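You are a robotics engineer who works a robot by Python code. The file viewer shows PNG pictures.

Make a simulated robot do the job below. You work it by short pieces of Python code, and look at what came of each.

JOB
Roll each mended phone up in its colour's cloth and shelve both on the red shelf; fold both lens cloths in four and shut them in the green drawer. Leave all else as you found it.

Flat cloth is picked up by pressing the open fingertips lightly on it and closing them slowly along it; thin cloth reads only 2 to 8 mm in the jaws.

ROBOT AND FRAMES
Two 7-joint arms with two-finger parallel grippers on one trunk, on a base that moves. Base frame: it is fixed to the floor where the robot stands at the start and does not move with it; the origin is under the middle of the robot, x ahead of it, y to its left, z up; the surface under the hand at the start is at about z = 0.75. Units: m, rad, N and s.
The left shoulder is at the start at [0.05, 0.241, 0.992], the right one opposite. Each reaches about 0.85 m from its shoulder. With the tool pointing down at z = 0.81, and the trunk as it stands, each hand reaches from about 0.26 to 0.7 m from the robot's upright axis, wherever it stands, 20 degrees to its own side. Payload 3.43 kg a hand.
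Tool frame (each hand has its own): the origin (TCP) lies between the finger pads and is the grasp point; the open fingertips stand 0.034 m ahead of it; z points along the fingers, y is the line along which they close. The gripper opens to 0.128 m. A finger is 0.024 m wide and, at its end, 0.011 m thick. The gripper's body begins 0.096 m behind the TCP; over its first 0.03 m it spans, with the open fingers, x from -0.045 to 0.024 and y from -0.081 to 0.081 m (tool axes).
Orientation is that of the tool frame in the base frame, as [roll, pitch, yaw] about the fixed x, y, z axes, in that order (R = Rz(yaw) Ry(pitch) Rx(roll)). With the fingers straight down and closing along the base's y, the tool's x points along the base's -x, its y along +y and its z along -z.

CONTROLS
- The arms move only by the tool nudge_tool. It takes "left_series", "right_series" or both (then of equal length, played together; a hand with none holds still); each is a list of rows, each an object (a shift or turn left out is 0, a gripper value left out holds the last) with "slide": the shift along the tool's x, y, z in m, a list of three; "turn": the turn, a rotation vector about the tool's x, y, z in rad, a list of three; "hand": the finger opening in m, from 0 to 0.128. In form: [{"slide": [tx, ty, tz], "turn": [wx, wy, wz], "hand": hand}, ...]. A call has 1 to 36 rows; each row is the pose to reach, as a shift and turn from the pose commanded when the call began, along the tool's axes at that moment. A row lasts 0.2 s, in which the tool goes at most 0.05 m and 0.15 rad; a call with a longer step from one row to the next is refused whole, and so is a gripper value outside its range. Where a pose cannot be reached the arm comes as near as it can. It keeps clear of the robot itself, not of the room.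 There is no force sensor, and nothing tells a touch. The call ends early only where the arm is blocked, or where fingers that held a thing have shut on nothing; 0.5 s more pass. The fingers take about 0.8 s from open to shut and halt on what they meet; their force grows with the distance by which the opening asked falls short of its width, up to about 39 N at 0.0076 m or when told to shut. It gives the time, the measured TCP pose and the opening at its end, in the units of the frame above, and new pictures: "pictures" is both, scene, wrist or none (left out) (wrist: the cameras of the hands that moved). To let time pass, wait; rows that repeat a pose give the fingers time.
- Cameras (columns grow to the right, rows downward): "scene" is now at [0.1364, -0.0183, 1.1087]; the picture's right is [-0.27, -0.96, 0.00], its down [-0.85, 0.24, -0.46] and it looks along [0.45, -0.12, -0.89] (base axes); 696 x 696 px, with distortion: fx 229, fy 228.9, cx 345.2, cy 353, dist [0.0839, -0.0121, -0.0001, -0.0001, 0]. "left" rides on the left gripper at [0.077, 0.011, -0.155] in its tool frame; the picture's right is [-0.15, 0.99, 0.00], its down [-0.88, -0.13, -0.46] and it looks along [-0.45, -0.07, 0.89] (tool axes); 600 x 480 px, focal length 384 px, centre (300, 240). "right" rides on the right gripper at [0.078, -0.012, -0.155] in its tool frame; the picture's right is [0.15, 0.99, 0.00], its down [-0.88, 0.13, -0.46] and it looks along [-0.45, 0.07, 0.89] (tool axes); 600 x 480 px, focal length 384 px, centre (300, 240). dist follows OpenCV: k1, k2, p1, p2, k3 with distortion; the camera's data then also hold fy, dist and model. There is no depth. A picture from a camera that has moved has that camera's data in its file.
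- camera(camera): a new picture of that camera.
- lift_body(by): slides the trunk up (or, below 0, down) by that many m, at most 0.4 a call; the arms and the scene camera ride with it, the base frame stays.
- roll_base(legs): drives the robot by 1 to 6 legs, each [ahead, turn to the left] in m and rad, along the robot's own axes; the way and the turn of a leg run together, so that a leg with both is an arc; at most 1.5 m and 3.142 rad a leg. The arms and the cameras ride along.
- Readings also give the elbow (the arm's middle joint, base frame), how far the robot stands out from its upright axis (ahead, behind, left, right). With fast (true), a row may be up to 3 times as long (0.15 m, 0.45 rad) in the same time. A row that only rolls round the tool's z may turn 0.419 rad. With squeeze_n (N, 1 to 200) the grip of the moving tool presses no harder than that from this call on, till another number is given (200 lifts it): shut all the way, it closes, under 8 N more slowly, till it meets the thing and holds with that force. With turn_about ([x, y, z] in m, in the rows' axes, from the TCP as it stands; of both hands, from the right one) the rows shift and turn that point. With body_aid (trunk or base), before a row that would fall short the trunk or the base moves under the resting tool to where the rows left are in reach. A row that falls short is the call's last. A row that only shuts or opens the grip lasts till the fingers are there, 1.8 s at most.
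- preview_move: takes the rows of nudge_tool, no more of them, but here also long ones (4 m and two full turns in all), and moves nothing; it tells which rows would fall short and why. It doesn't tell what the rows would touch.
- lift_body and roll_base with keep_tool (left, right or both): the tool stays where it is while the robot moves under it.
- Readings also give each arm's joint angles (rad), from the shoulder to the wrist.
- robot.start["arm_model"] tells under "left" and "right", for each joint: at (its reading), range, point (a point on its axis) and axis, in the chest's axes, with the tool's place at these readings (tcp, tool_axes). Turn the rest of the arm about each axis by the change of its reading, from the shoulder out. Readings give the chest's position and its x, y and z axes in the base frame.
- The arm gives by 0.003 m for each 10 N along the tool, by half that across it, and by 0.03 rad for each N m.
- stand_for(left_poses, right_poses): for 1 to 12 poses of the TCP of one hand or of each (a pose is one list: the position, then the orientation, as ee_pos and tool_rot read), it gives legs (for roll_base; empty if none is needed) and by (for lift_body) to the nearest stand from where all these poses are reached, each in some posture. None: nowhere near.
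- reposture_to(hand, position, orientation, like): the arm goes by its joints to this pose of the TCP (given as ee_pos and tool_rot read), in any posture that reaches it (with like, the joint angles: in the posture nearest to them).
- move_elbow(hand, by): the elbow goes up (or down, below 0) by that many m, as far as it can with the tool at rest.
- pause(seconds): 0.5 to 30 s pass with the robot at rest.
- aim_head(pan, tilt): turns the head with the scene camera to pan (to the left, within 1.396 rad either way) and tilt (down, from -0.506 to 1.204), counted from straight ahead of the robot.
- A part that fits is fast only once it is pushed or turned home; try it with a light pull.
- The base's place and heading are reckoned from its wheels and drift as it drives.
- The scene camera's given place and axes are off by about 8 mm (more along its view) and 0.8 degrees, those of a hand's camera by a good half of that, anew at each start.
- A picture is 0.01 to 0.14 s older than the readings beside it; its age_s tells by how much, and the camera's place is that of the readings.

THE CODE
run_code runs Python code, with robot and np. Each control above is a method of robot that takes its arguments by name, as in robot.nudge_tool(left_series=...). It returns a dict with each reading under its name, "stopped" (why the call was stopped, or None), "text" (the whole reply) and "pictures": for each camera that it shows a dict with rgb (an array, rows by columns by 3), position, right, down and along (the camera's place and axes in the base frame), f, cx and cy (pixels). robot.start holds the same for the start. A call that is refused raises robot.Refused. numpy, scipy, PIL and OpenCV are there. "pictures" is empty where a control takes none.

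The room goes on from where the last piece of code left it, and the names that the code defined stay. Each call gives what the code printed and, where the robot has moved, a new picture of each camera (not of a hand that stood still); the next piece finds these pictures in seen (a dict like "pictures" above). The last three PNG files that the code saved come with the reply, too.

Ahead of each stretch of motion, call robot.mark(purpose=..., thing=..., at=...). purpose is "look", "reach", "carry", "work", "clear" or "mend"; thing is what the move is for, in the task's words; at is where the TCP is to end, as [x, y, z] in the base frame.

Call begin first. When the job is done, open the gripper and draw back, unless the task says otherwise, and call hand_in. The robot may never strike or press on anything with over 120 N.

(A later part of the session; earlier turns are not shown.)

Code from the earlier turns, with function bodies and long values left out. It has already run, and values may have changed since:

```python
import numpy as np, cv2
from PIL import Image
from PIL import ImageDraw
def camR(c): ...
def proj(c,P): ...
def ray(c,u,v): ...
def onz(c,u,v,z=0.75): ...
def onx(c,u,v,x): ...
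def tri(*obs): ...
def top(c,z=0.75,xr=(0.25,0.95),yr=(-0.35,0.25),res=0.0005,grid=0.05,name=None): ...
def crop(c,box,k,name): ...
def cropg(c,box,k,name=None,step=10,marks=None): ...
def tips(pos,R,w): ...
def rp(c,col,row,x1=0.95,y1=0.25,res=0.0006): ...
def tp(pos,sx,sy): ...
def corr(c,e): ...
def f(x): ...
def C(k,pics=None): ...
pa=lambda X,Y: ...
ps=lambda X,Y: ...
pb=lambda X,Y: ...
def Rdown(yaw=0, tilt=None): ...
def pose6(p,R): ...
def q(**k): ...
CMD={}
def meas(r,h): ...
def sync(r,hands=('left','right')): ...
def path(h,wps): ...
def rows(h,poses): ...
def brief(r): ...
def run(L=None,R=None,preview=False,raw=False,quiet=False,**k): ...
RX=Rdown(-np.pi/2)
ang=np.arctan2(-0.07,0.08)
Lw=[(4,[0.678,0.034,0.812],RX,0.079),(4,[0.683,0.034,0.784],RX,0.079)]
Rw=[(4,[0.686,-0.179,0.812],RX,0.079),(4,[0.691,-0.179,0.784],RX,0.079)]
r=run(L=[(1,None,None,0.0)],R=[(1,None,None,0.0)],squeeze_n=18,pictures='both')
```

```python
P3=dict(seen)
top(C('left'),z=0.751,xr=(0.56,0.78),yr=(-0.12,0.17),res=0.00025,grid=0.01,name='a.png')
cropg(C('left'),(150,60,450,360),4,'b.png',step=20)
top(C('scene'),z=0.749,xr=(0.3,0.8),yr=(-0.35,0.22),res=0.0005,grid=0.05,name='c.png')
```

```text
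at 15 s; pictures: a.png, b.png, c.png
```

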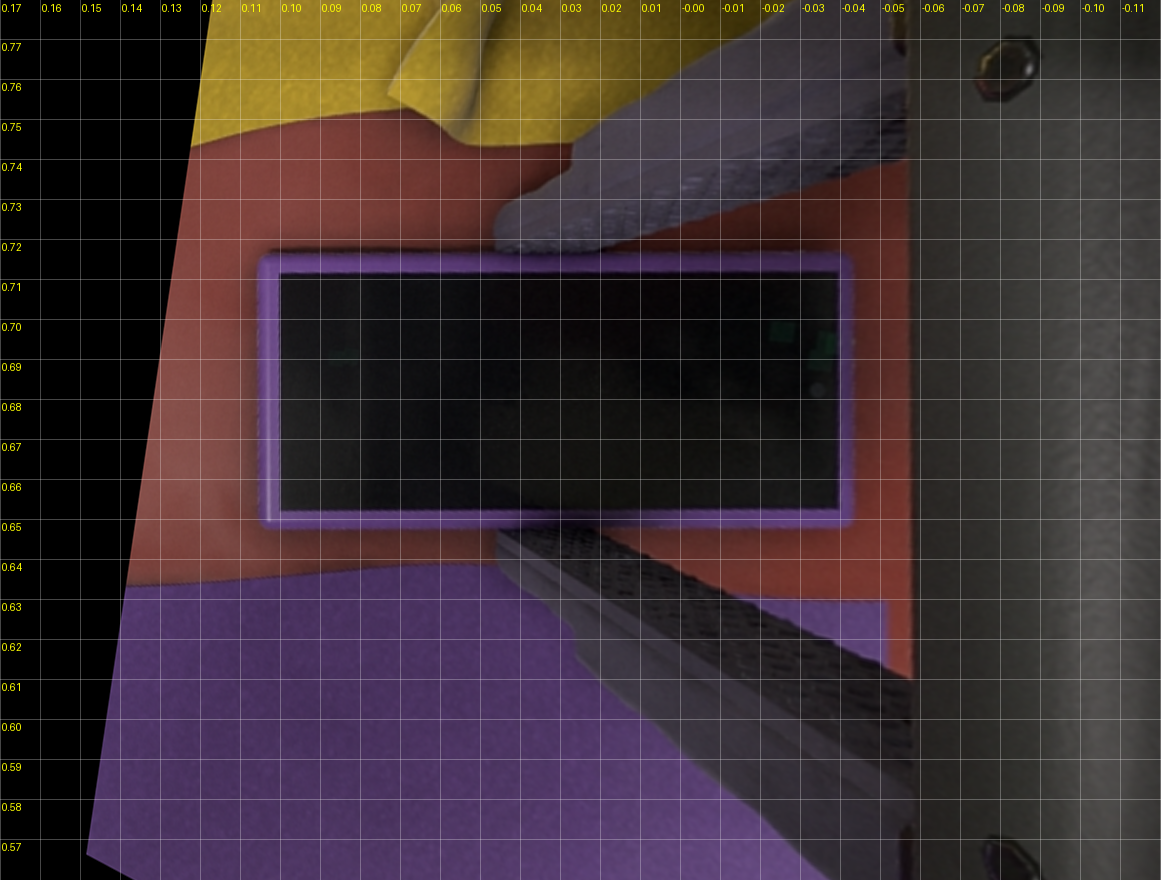

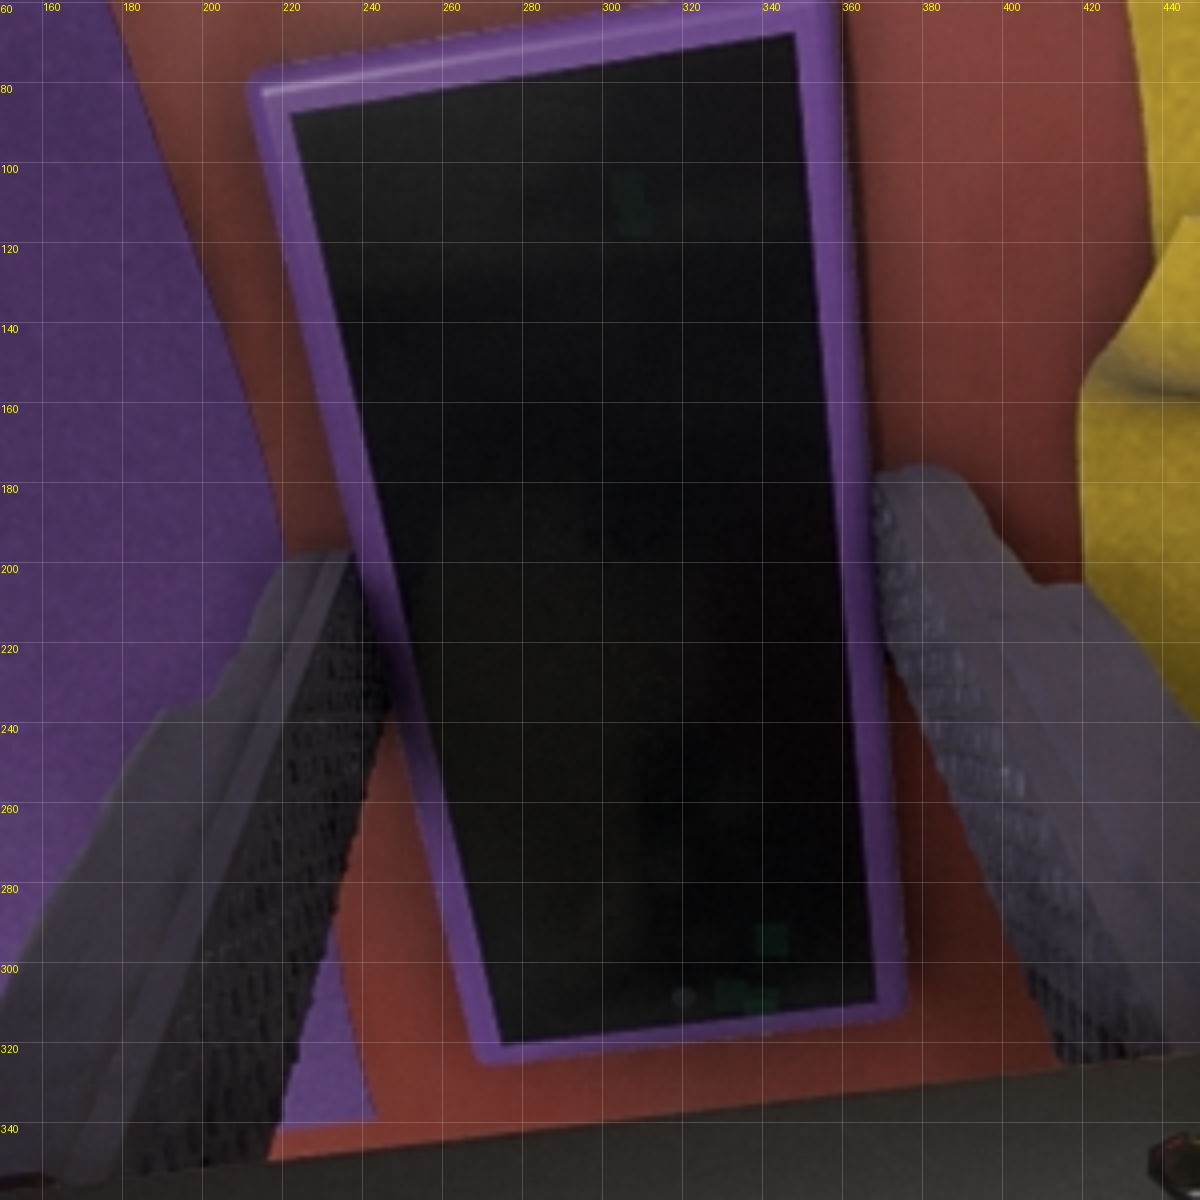

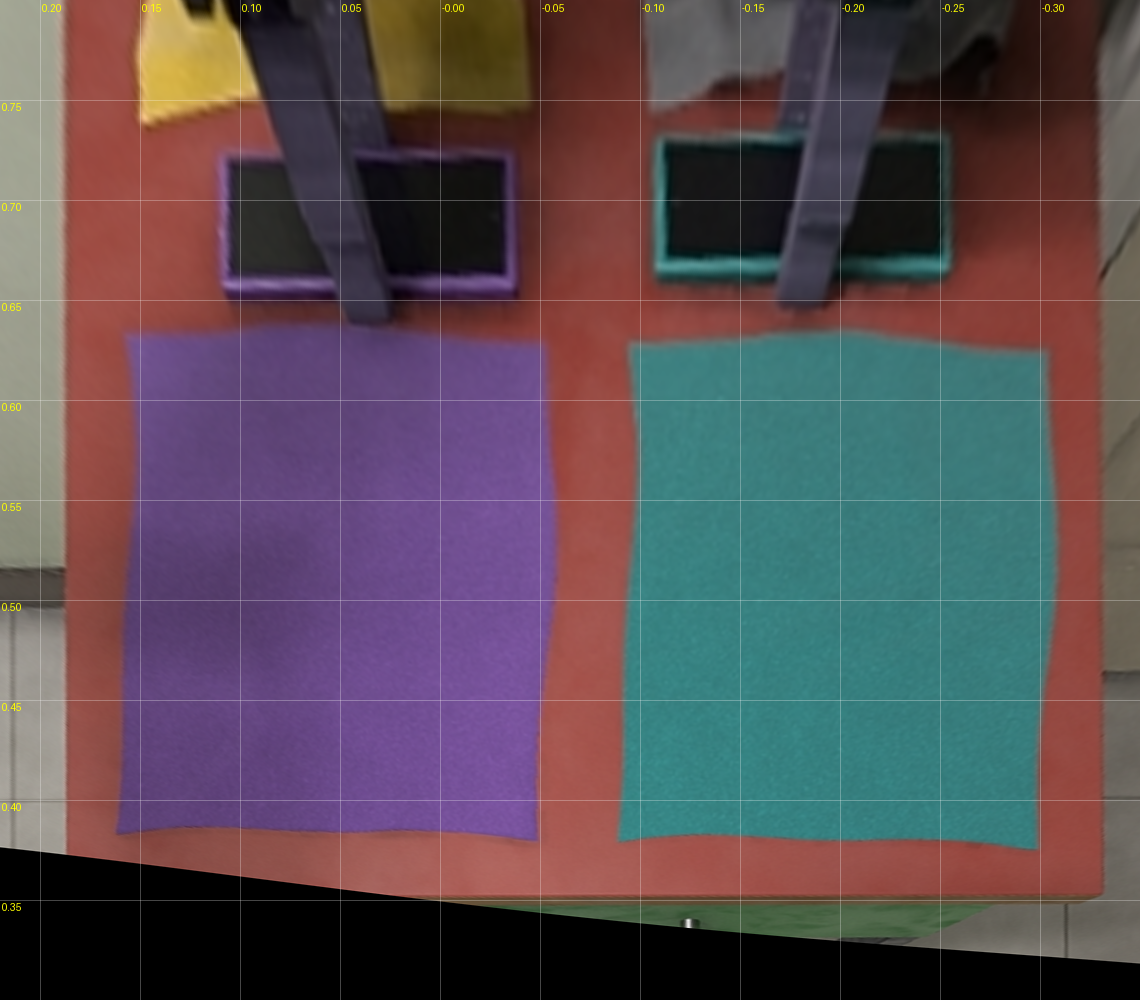

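```python
robot.mark(purpose="carry",thing="mended phones onto their cloths",at=[0.504,0.05,0.787])
Lw=[(3,[0.676,0.035,0.808],None,None),(3,[0.60,0.042,0.82],None,None),(3,[0.512,0.05,0.806],None,None),(4,[0.504,0.05,0.787],None,None)]
Rw=[(3,[0.684,-0.18,0.808],None,None),(3,[0.60,-0.19,0.82],None,None),(3,[0.507,-0.2,0.806],None,None),(4,[0.499,-0.2,0.787],None,None)]
r=run(L=Lw,R=Rw,pictures='both')
top(C('scene',r['pictures']),z=0.751,xr=(0.3,0.8),yr=(-0.35,0.22),res=0.0005,grid=0.05,name='c.png')
```

```text
left [0.5044 0.0507 0.787 ] w 0.0686 err mm [0.4 0.7 0. ] rot [0.002 0.006 0.   ] q [1.716, 0.604, -1.649, 1.859, 1.689, -1.545, -0.321] elb [0.392, 0.328, 1.0299]
right [ 0.4993 -0.1996  0.7867] w 0.0686 err mm [ 0.3  0.4 -0.3] rot [-0.     0.     0.003] q [1.922, 0.592, -1.897, 1.89, -1.33, 1.367, -0.349] elb [0.381, -0.471, 1.079]
t 17.6 stopped None base [0.0783, -0.0735, -0.003] chest [0.0777, -0.0721, 0.9926]
at 18 s; pictures: scene, right, left, c.png
```

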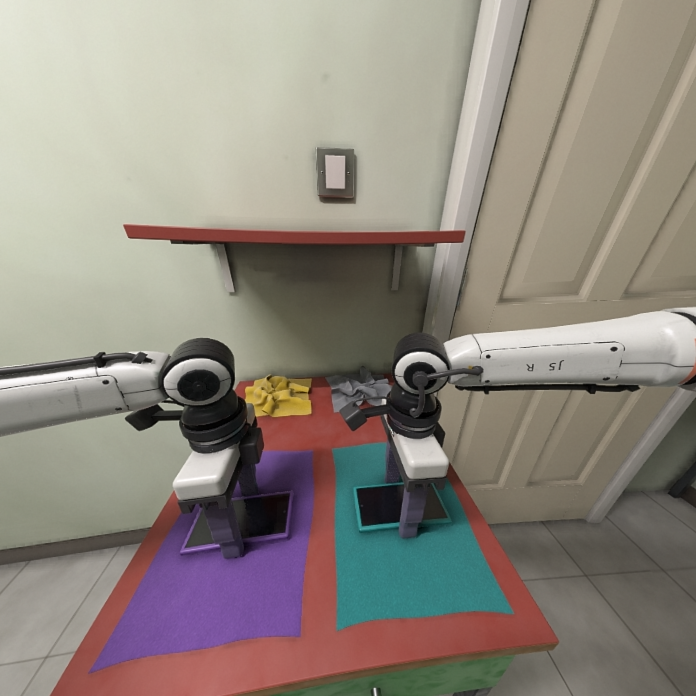

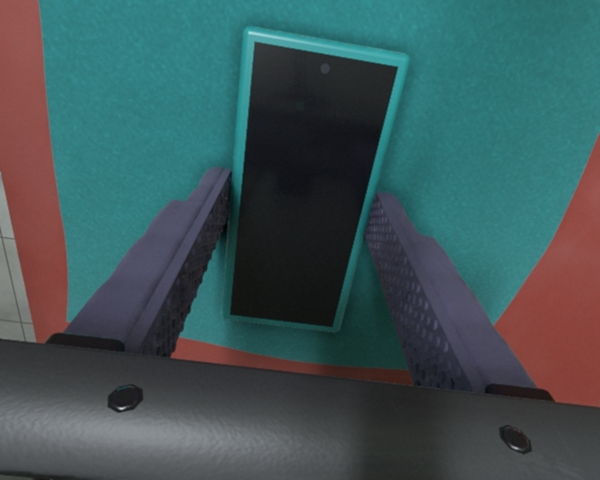

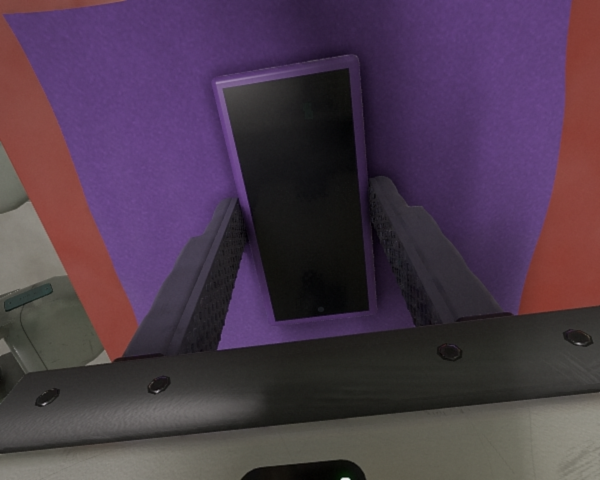

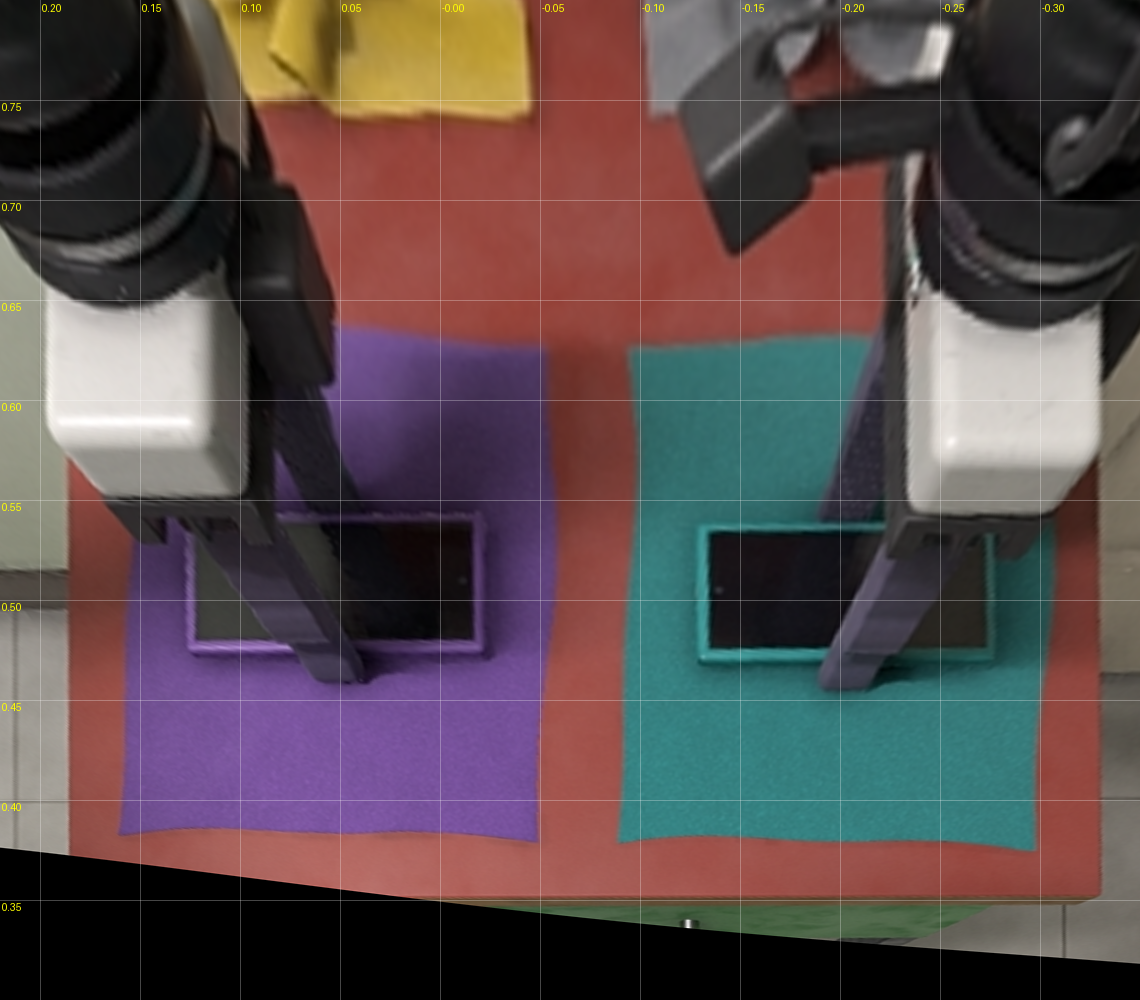

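```python
Lw=[(2,None,None,0.08),(3,[0.502,0.052,0.812],None,0.08),(4,[0.43,0.125,0.812],None,0.04),(2,[0.405,0.143,0.797],None,0.032),(3,[0.405,0.143,0.7825],None,0.032)]
Rw=[(2,None,None,0.08),(3,[0.497,-0.195,0.812],None,0.08),(4,[0.43,-0.06,0.812],None,0.04),(2,[0.403,-0.031,0.797],None,0.032),(3,[0.403,-0.031,0.7825],None,0.032)]
r=run(L=Lw,R=Rw,preview=True)
```

```text
left 14 max step 0.0335 0.0
right 14 max step 0.0493 0.0
every row is in reach
at 18 s; pictures: scene
```

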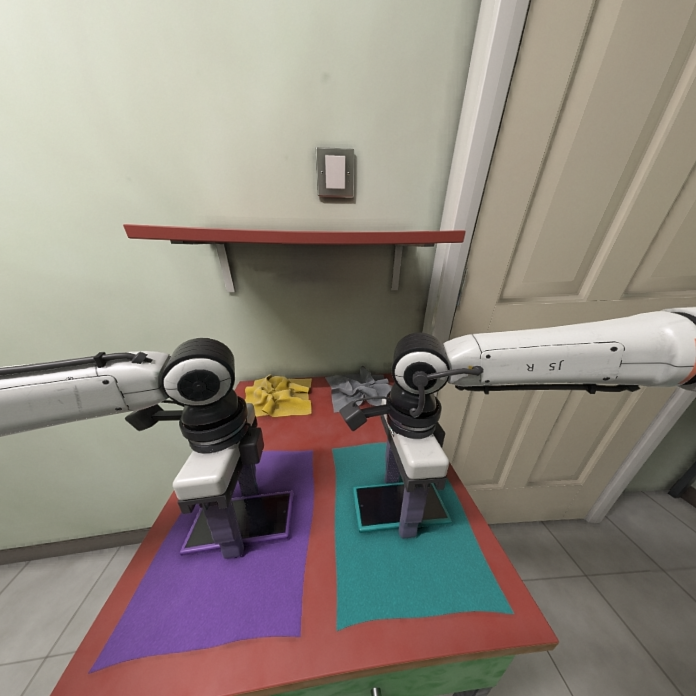

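```python
robot.mark(purpose="reach",thing="near edge of the purple cloth",at=[0.405,0.143,0.7825])
Lw=[(1,None,None,0.08),(3,[0.502,0.052,0.812],None,0.08),(5,[0.43,0.125,0.812],None,0.04),(2,[0.405,0.143,0.797],None,0.032),(3,[0.405,0.143,0.7825],None,0.032)]
Rw=[(1,None,None,0.08),(3,[0.497,-0.195,0.812],None,0.08),(5,[0.43,-0.06,0.812],None,0.04),(2,[0.403,-0.031,0.797],None,0.032),(3,[0.403,-0.031,0.7825],None,0.032)]
r=run(L=Lw,R=Rw,pictures='both')
def tv(r,z=0.751,xr=(0.33,0.68),yr=(-0.1,0.2),res=0.0005,cams=('left','right','scene'),name='a.png',grid=0.02):
    ims=[]
    for k in cams:
        top(C(k,r['pictures'] if r is not None else None),z=z,xr=xr,yr=yr,res=res,grid=grid,name='/tmp/t.png'); ims.append(np.array(Image.open('/tmp/t.png')))
    Image.fromarray(np.hstack(ims)).save(name)
tv(r)
```

```text
left [0.4053 0.1435 0.785 ] w 0.0359 err mm [0.3 0.5 2.5] rot [ 0.004 -0.007  0.002] q [1.744, 1.035, -1.649, 2.325, 1.677, -1.564, -0.283] elb [0.301, 0.425, 1.021]
right [ 0.4026 -0.0305  0.7848] w 0.032 err mm [-0.4  0.5  2.3] rot [-0.004 -0.002  0.   ] q [1.955, 0.077, -1.819, 1.862, -1.251, 1.271, 0.115] elb [0.417, -0.318, 1.104]
t 21.1 stopped None base [0.0783, -0.0735, -0.003] chest [0.0772, -0.0723, 0.9924]
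at 21 s; pictures: scene, right, left, t.png, a.png
```

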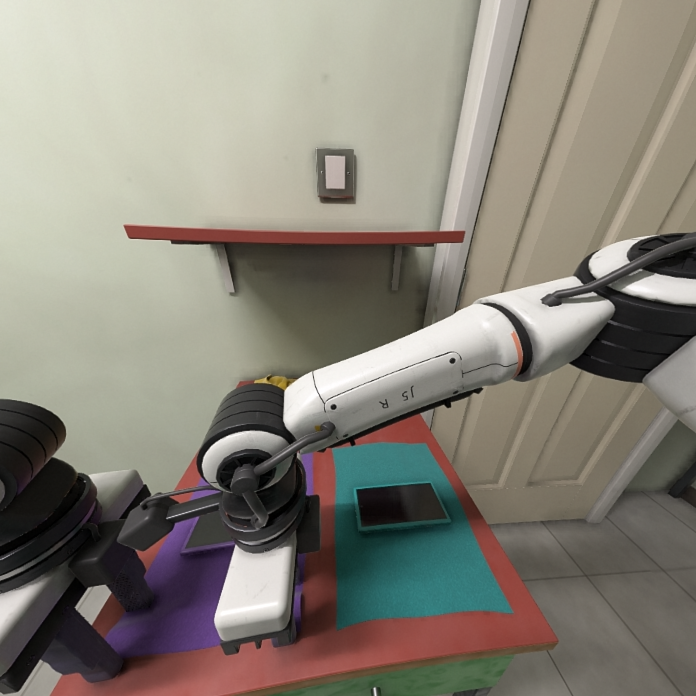

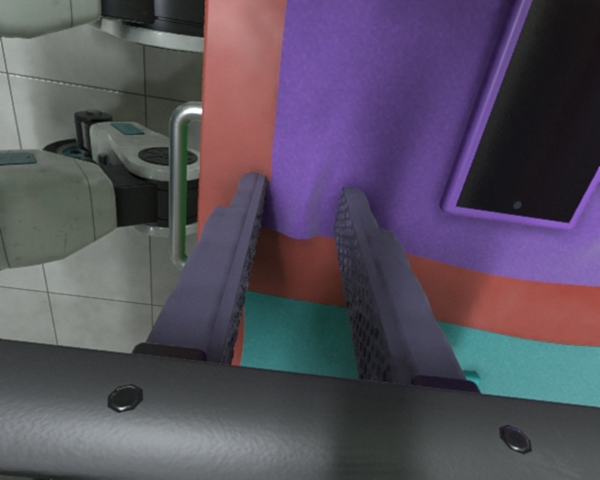

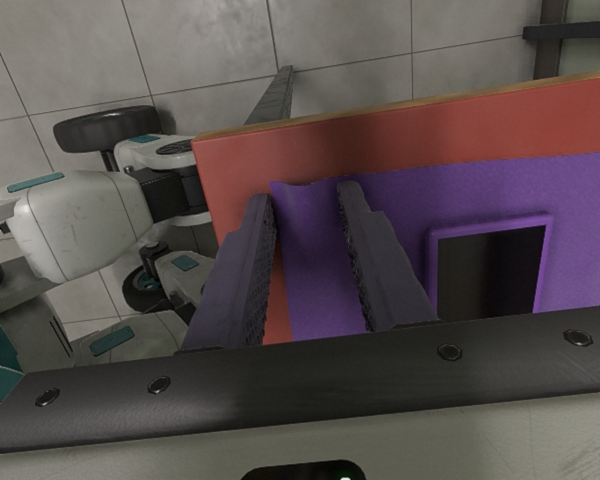

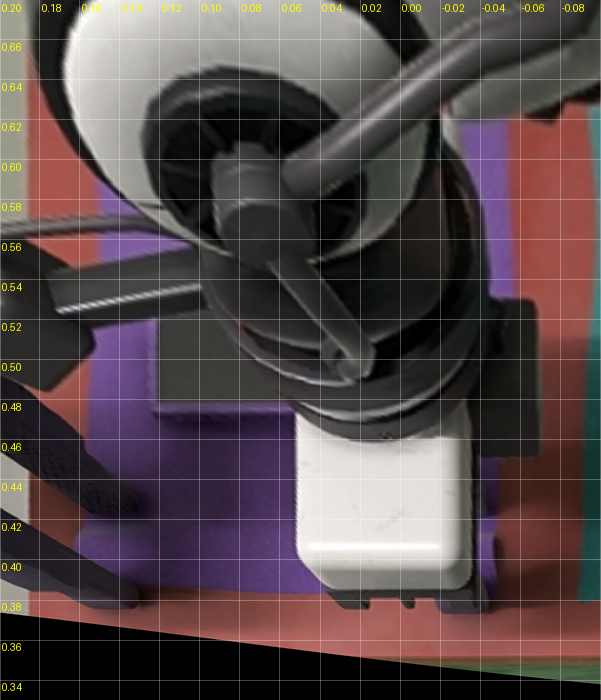

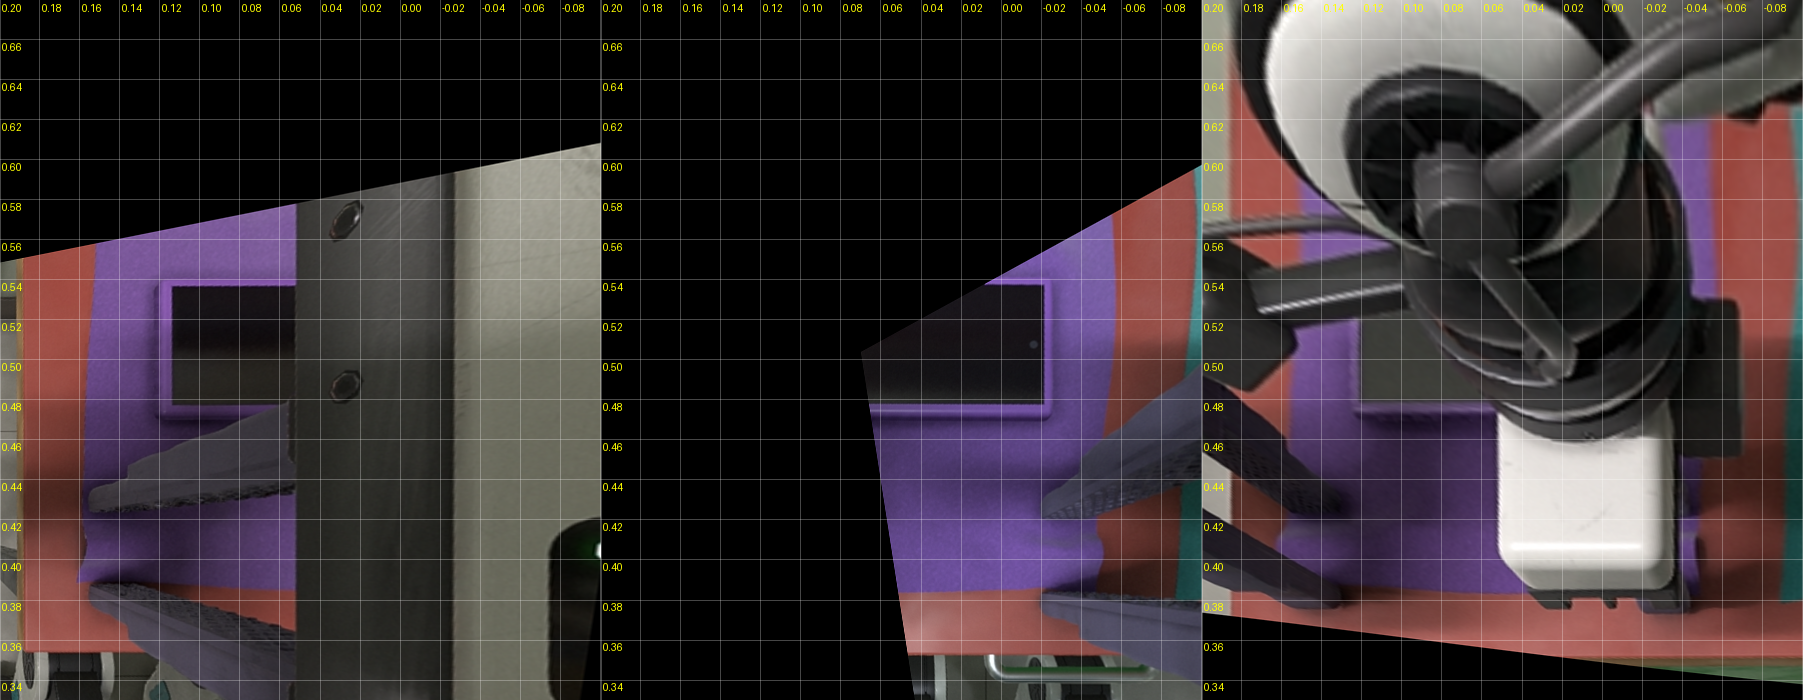

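```python
def top_img(c,**k):
    import io
    z=k.get('z',0.751);xr=k['xr'];yr=k['yr'];res=k['res'];grid=k.get('grid',0.02)
    I=Image.fromarray(top(c,z=z,xr=xr,yr=yr,res=res)); D=ImageDraw.Draw(I,'RGBA')
    for x in np.arange(np.ceil(xr[0]/grid)*grid,xr[1],grid):
        rr=(xr[1]-x)/res; D.line([(0,rr),(I.width,rr)],fill=(255,255,255,55)); D.text((2,rr+1),'%.2f'%x,fill=(255,255,0,255))
    for y in np.arange(np.ceil(yr[0]/grid)*grid,yr[1],grid):
        rr=(yr[1]-y)/res; D.line([(rr,0),(rr,I.height)],fill=(255,255,255,55)); D.text((rr+2,2),'%.2f'%y,fill=(255,255,0,255))
    return np.array(I)
def tv(r,z=0.751,xr=(0.33,0.68),yr=(-0.1,0.2),res=0.0005,cams=('left','right','scene'),name='a.png',grid=0.02):
    Image.fromarray(np.hstack([top_img(C(k,r['pictures'] if r is not None else None),z=z,xr=xr,yr=yr,res=res,grid=grid) for k in cams])).save(name)
def lin(h,n,dp,g1,R=None):
    p,R0,g=CMD[h]
    return [(p+np.array(dp)*(i/n),R0,g+(g1-g)*i/n) for i in range(1,n+1)]
robot.mark(purpose="work",thing="pinch the purple cloth's near edge",at=[0.419,0.143,0.7835])
Lp=lin('left',7,[0.014,0,0.001],0.0);Rp=lin('right',7,[0.013,0,0.001],0.0)
r=run(L=Lp+[Lp[-1]],R=Rp+[Rp[-1]],raw=True,pictures='both',squeeze_n=25)
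def wz(r,name='a.png',box=(200,120,420,300),k=4):
    Image.fromarray(np.hstack([np.array(Image.fromarray(r['pictures'][h]['rgb'][box[1]:box[3],box[0]:box[2]]).resize(((box[2]-box[0])*k,(box[3]-box[1])*k),Image.BICUBIC)) for h in('left','right') if h in r['pictures']])).save(name)
wz(r)
```

```text
left [0.419  0.1429 0.7852] w 0.0021 err mm [-0.  -0.1  1.7] rot [ 0.002  0.006 -0.004] q [1.735, 1.011, -1.646, 2.265, 1.684, -1.569, -0.323] elb [0.307, 0.421, 1.021]
right [ 0.4157 -0.0302  0.785 ] w 0.0021 err mm [-0.3  0.8  1.5] rot [ 0.    -0.004  0.003] q [1.946, 0.082, -1.822, 1.826, -1.253, 1.279, 0.075] elb [0.418, -0.32, 1.101]
t 23.4 stopped None base [0.0783, -0.0735, -0.003] chest [0.0772, -0.0722, 0.9922]
at 23 s; pictures: scene, right, left, a.png
```

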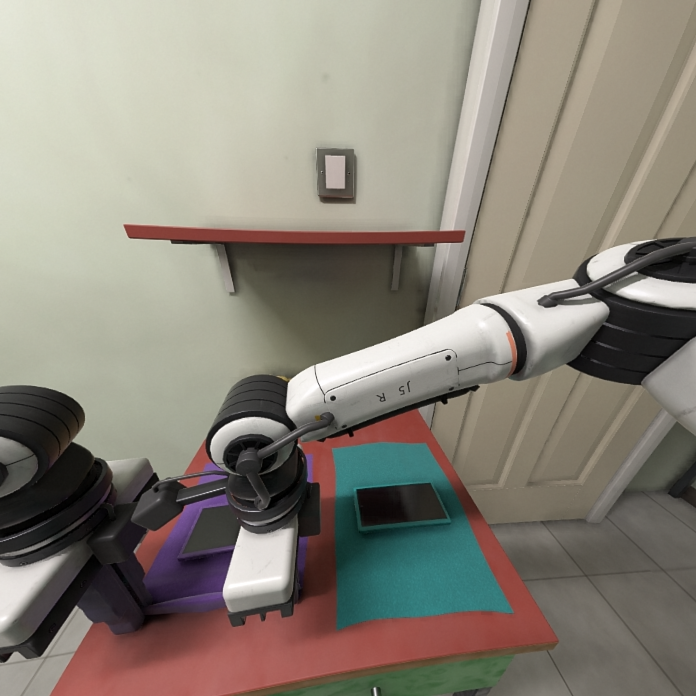

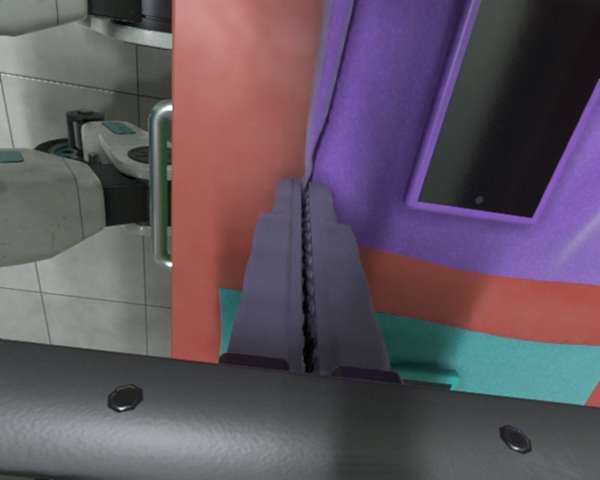

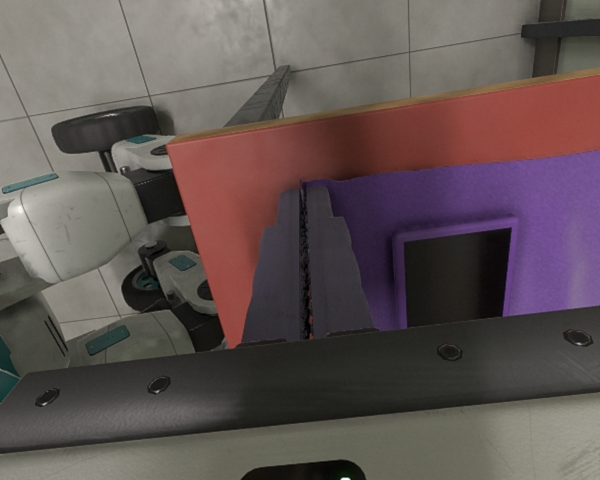

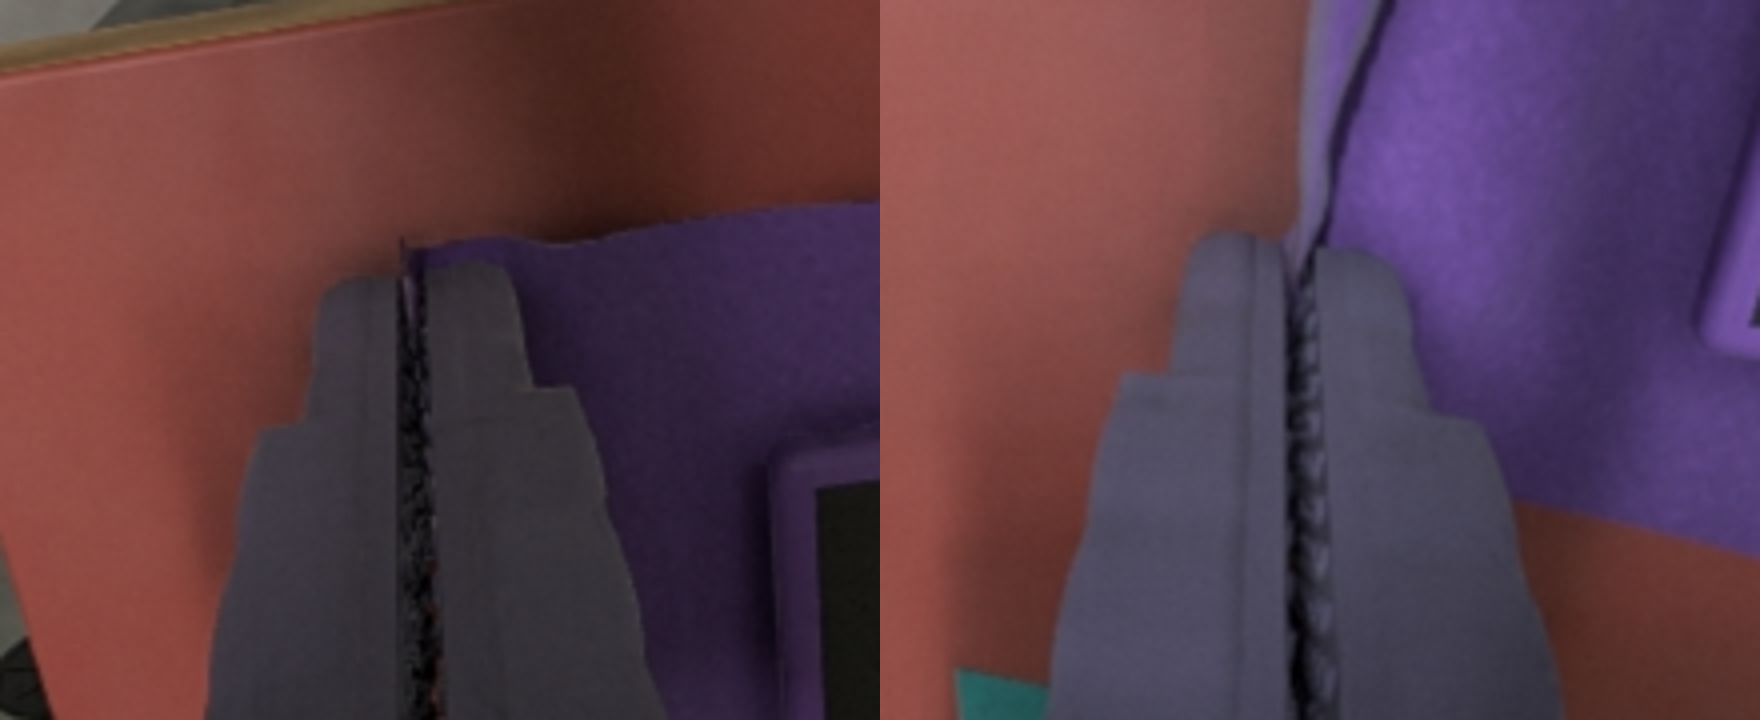

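```python
robot.mark(purpose="work",thing="roll the purple cloth over its phone",at=[0.51,0.143,0.801])
arc=[(2,0.424,0.770),(2,0.441,0.790),(2,0.467,0.799),(2,0.492,0.790),(2,0.506,0.774),(2,0.510,0.767)]
Lw=[(n,[x,0.143,z+0.034],None,None) for n,x,z in arc]
Rw=[(n,[x-0.002,-0.031,z+0.034],None,None) for n,x,z in arc]
r=run(L=Lw,R=Rw,pictures='both')
tv(r,z=0.763,xr=(0.42,0.66),yr=(-0.1,0.2))
```

```text
left [0.5102 0.1433 0.8012] w 0.0021 err mm [0.2 0.3 0.2] rot [-0.002 -0.002 -0.004] q [1.737, 0.866, -1.632, 1.908, 1.693, -1.595, -0.534] elb [0.341, 0.392, 1.027]
right [ 0.5082 -0.0309  0.8007] w 0.0021 err mm [ 0.2  0.1 -0.3] rot [ 0.002 -0.002  0.003] q [1.887, 0.07, -1.813, 1.489, -1.234, 1.388, -0.225] elb [0.424, -0.316, 1.084]
t 26.2 stopped None base [0.0783, -0.0735, -0.003] chest [0.0775, -0.0721, 0.9922]
at 26 s; pictures: scene, right, left, a.png
```

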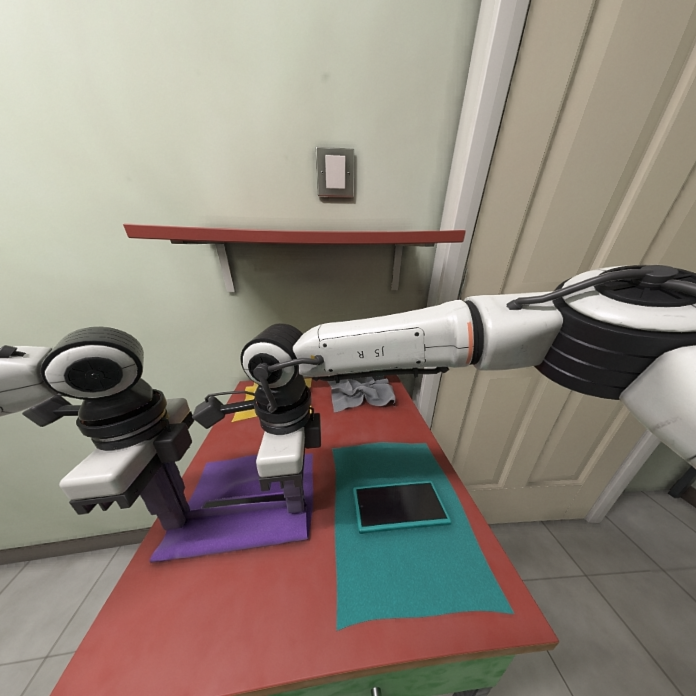

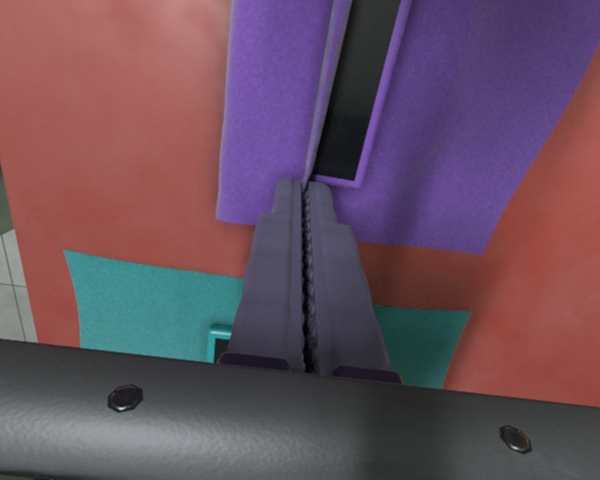

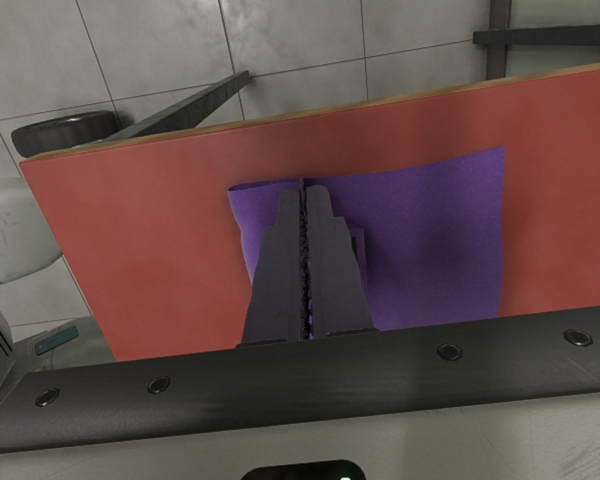

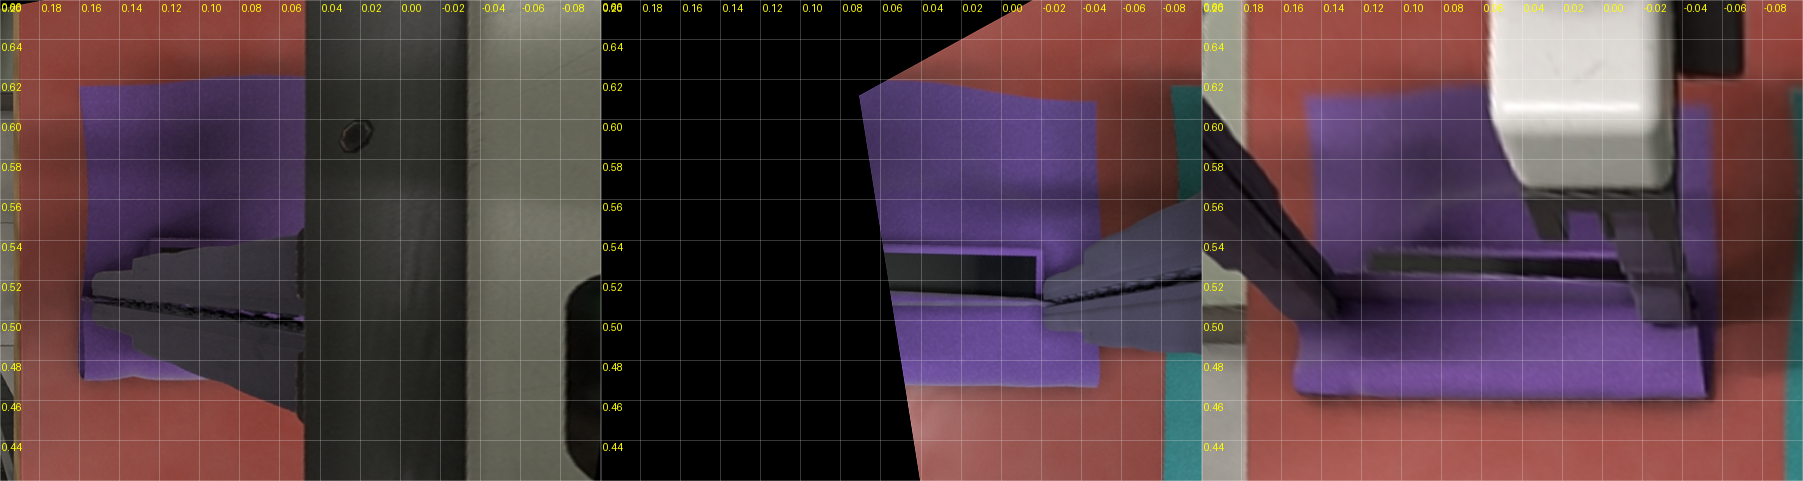

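```python
robot.mark(purpose="reach",thing="far edge of the purple cloth",at=[0.605,0.139,0.805])
sw=[(1,0.514,0.768,0.008),(3,0.528,0.769,0.033),(3,0.56,0.772,0.033),(3,0.603,0.776,0.033)]
Lw=[(n,[x,0.143 if x<0.6 else 0.139,z+0.034],None,g) for n,x,z,g in sw]
Rw=[(n,[x-0.002,-0.031 if x<0.6 else -0.035,z+0.034],None,g) for n,x,z,g in sw]
r=run(L=Lw,R=Rw,pictures='both')
tv(r,z=0.751,xr=(0.42,0.68),yr=(-0.1,0.2))
```

```text
left [0.6026 0.1389 0.8103] w 0.0333 err mm [-0.4 -0.1  0.3] rot [-0.002  0.002 -0.004] q [1.733, 0.658, -1.642, 1.47, 1.696, -1.611, -0.763] elb [0.382, 0.343, 1.032]
right [ 0.6003 -0.0347  0.8101] w 0.033 err mm [-0.7  0.3  0.1] rot [0.002 0.002 0.003] q [1.817, -0.044, -1.808, 1.021, -1.229, 1.494, -0.553] elb [0.428, -0.281, 1.062]
t 28.7 stopped None base [0.0783, -0.0735, -0.003] chest [0.0774, -0.0721, 0.9916]
at 29 s; pictures: scene, right, left, a.png
```

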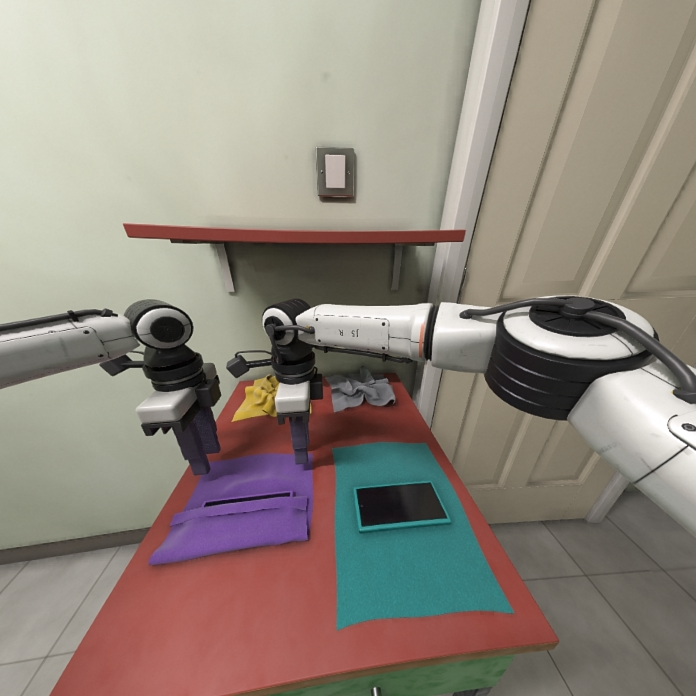

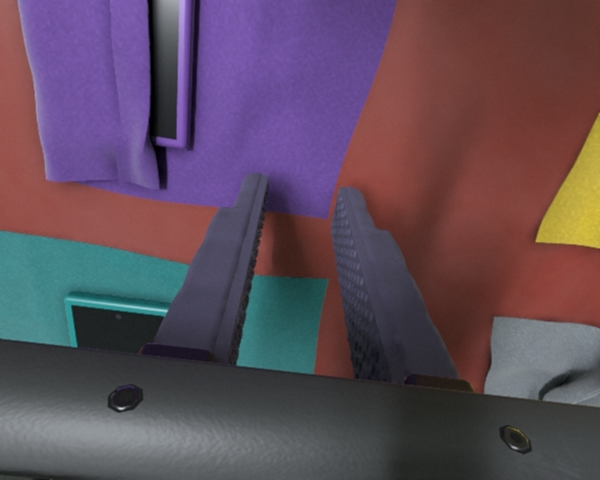

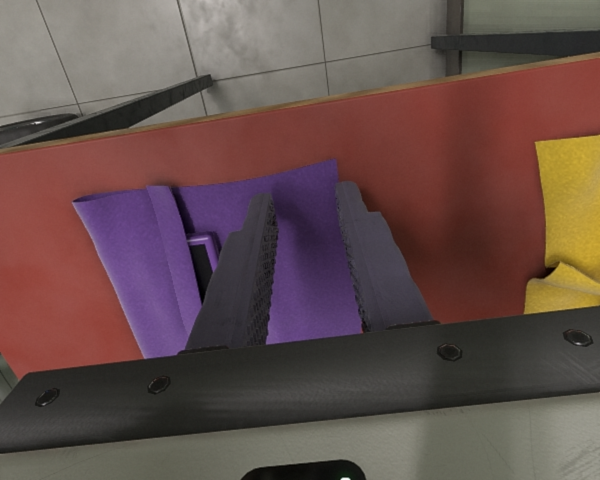

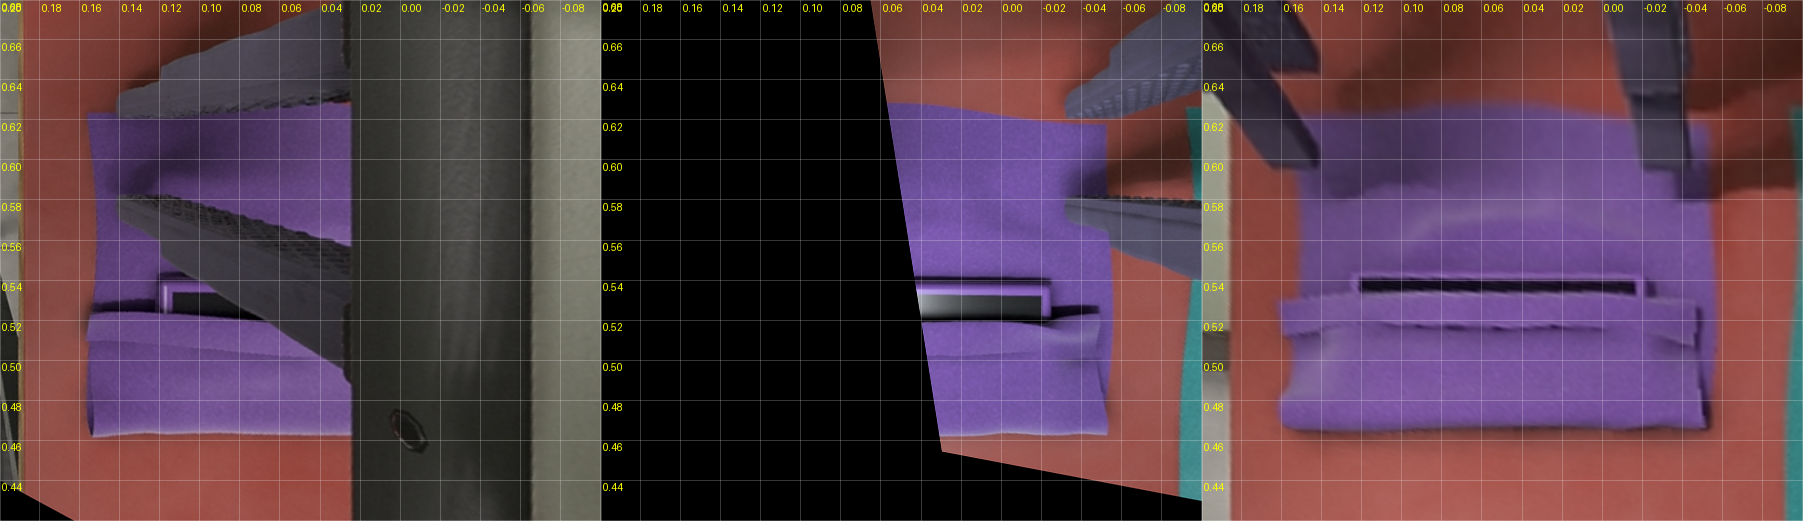

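```python
P5=dict(seen)
def zoom(c,box,k,gain=1.0):
    im=np.clip(c['rgb'][box[1]:box[3],box[0]:box[2]].astype(float)*gain,0,255).astype(np.uint8)
    return np.array(Image.fromarray(im).resize(((box[2]-box[0])*k,(box[3]-box[1])*k),Image.BICUBIC))
Image.fromarray(np.hstack([zoom(seen['left'],(60,150,260,370),4,1.7),zoom(seen['right'],(10,0,210,220),4,1.4)])).save('a.png')
Image.fromarray(zoom(seen['scene'],(140,440,330,575),8,1.4)).save('b.png')
Image.fromarray(np.hstack([zoom(P3['left'],(400,0,600,320),4,1.7),zoom(P3['right'],(400,50,600,370),4,1.5)])).save('c.png')
```

```text
at 29 s; pictures: a.png, b.png, c.png
```

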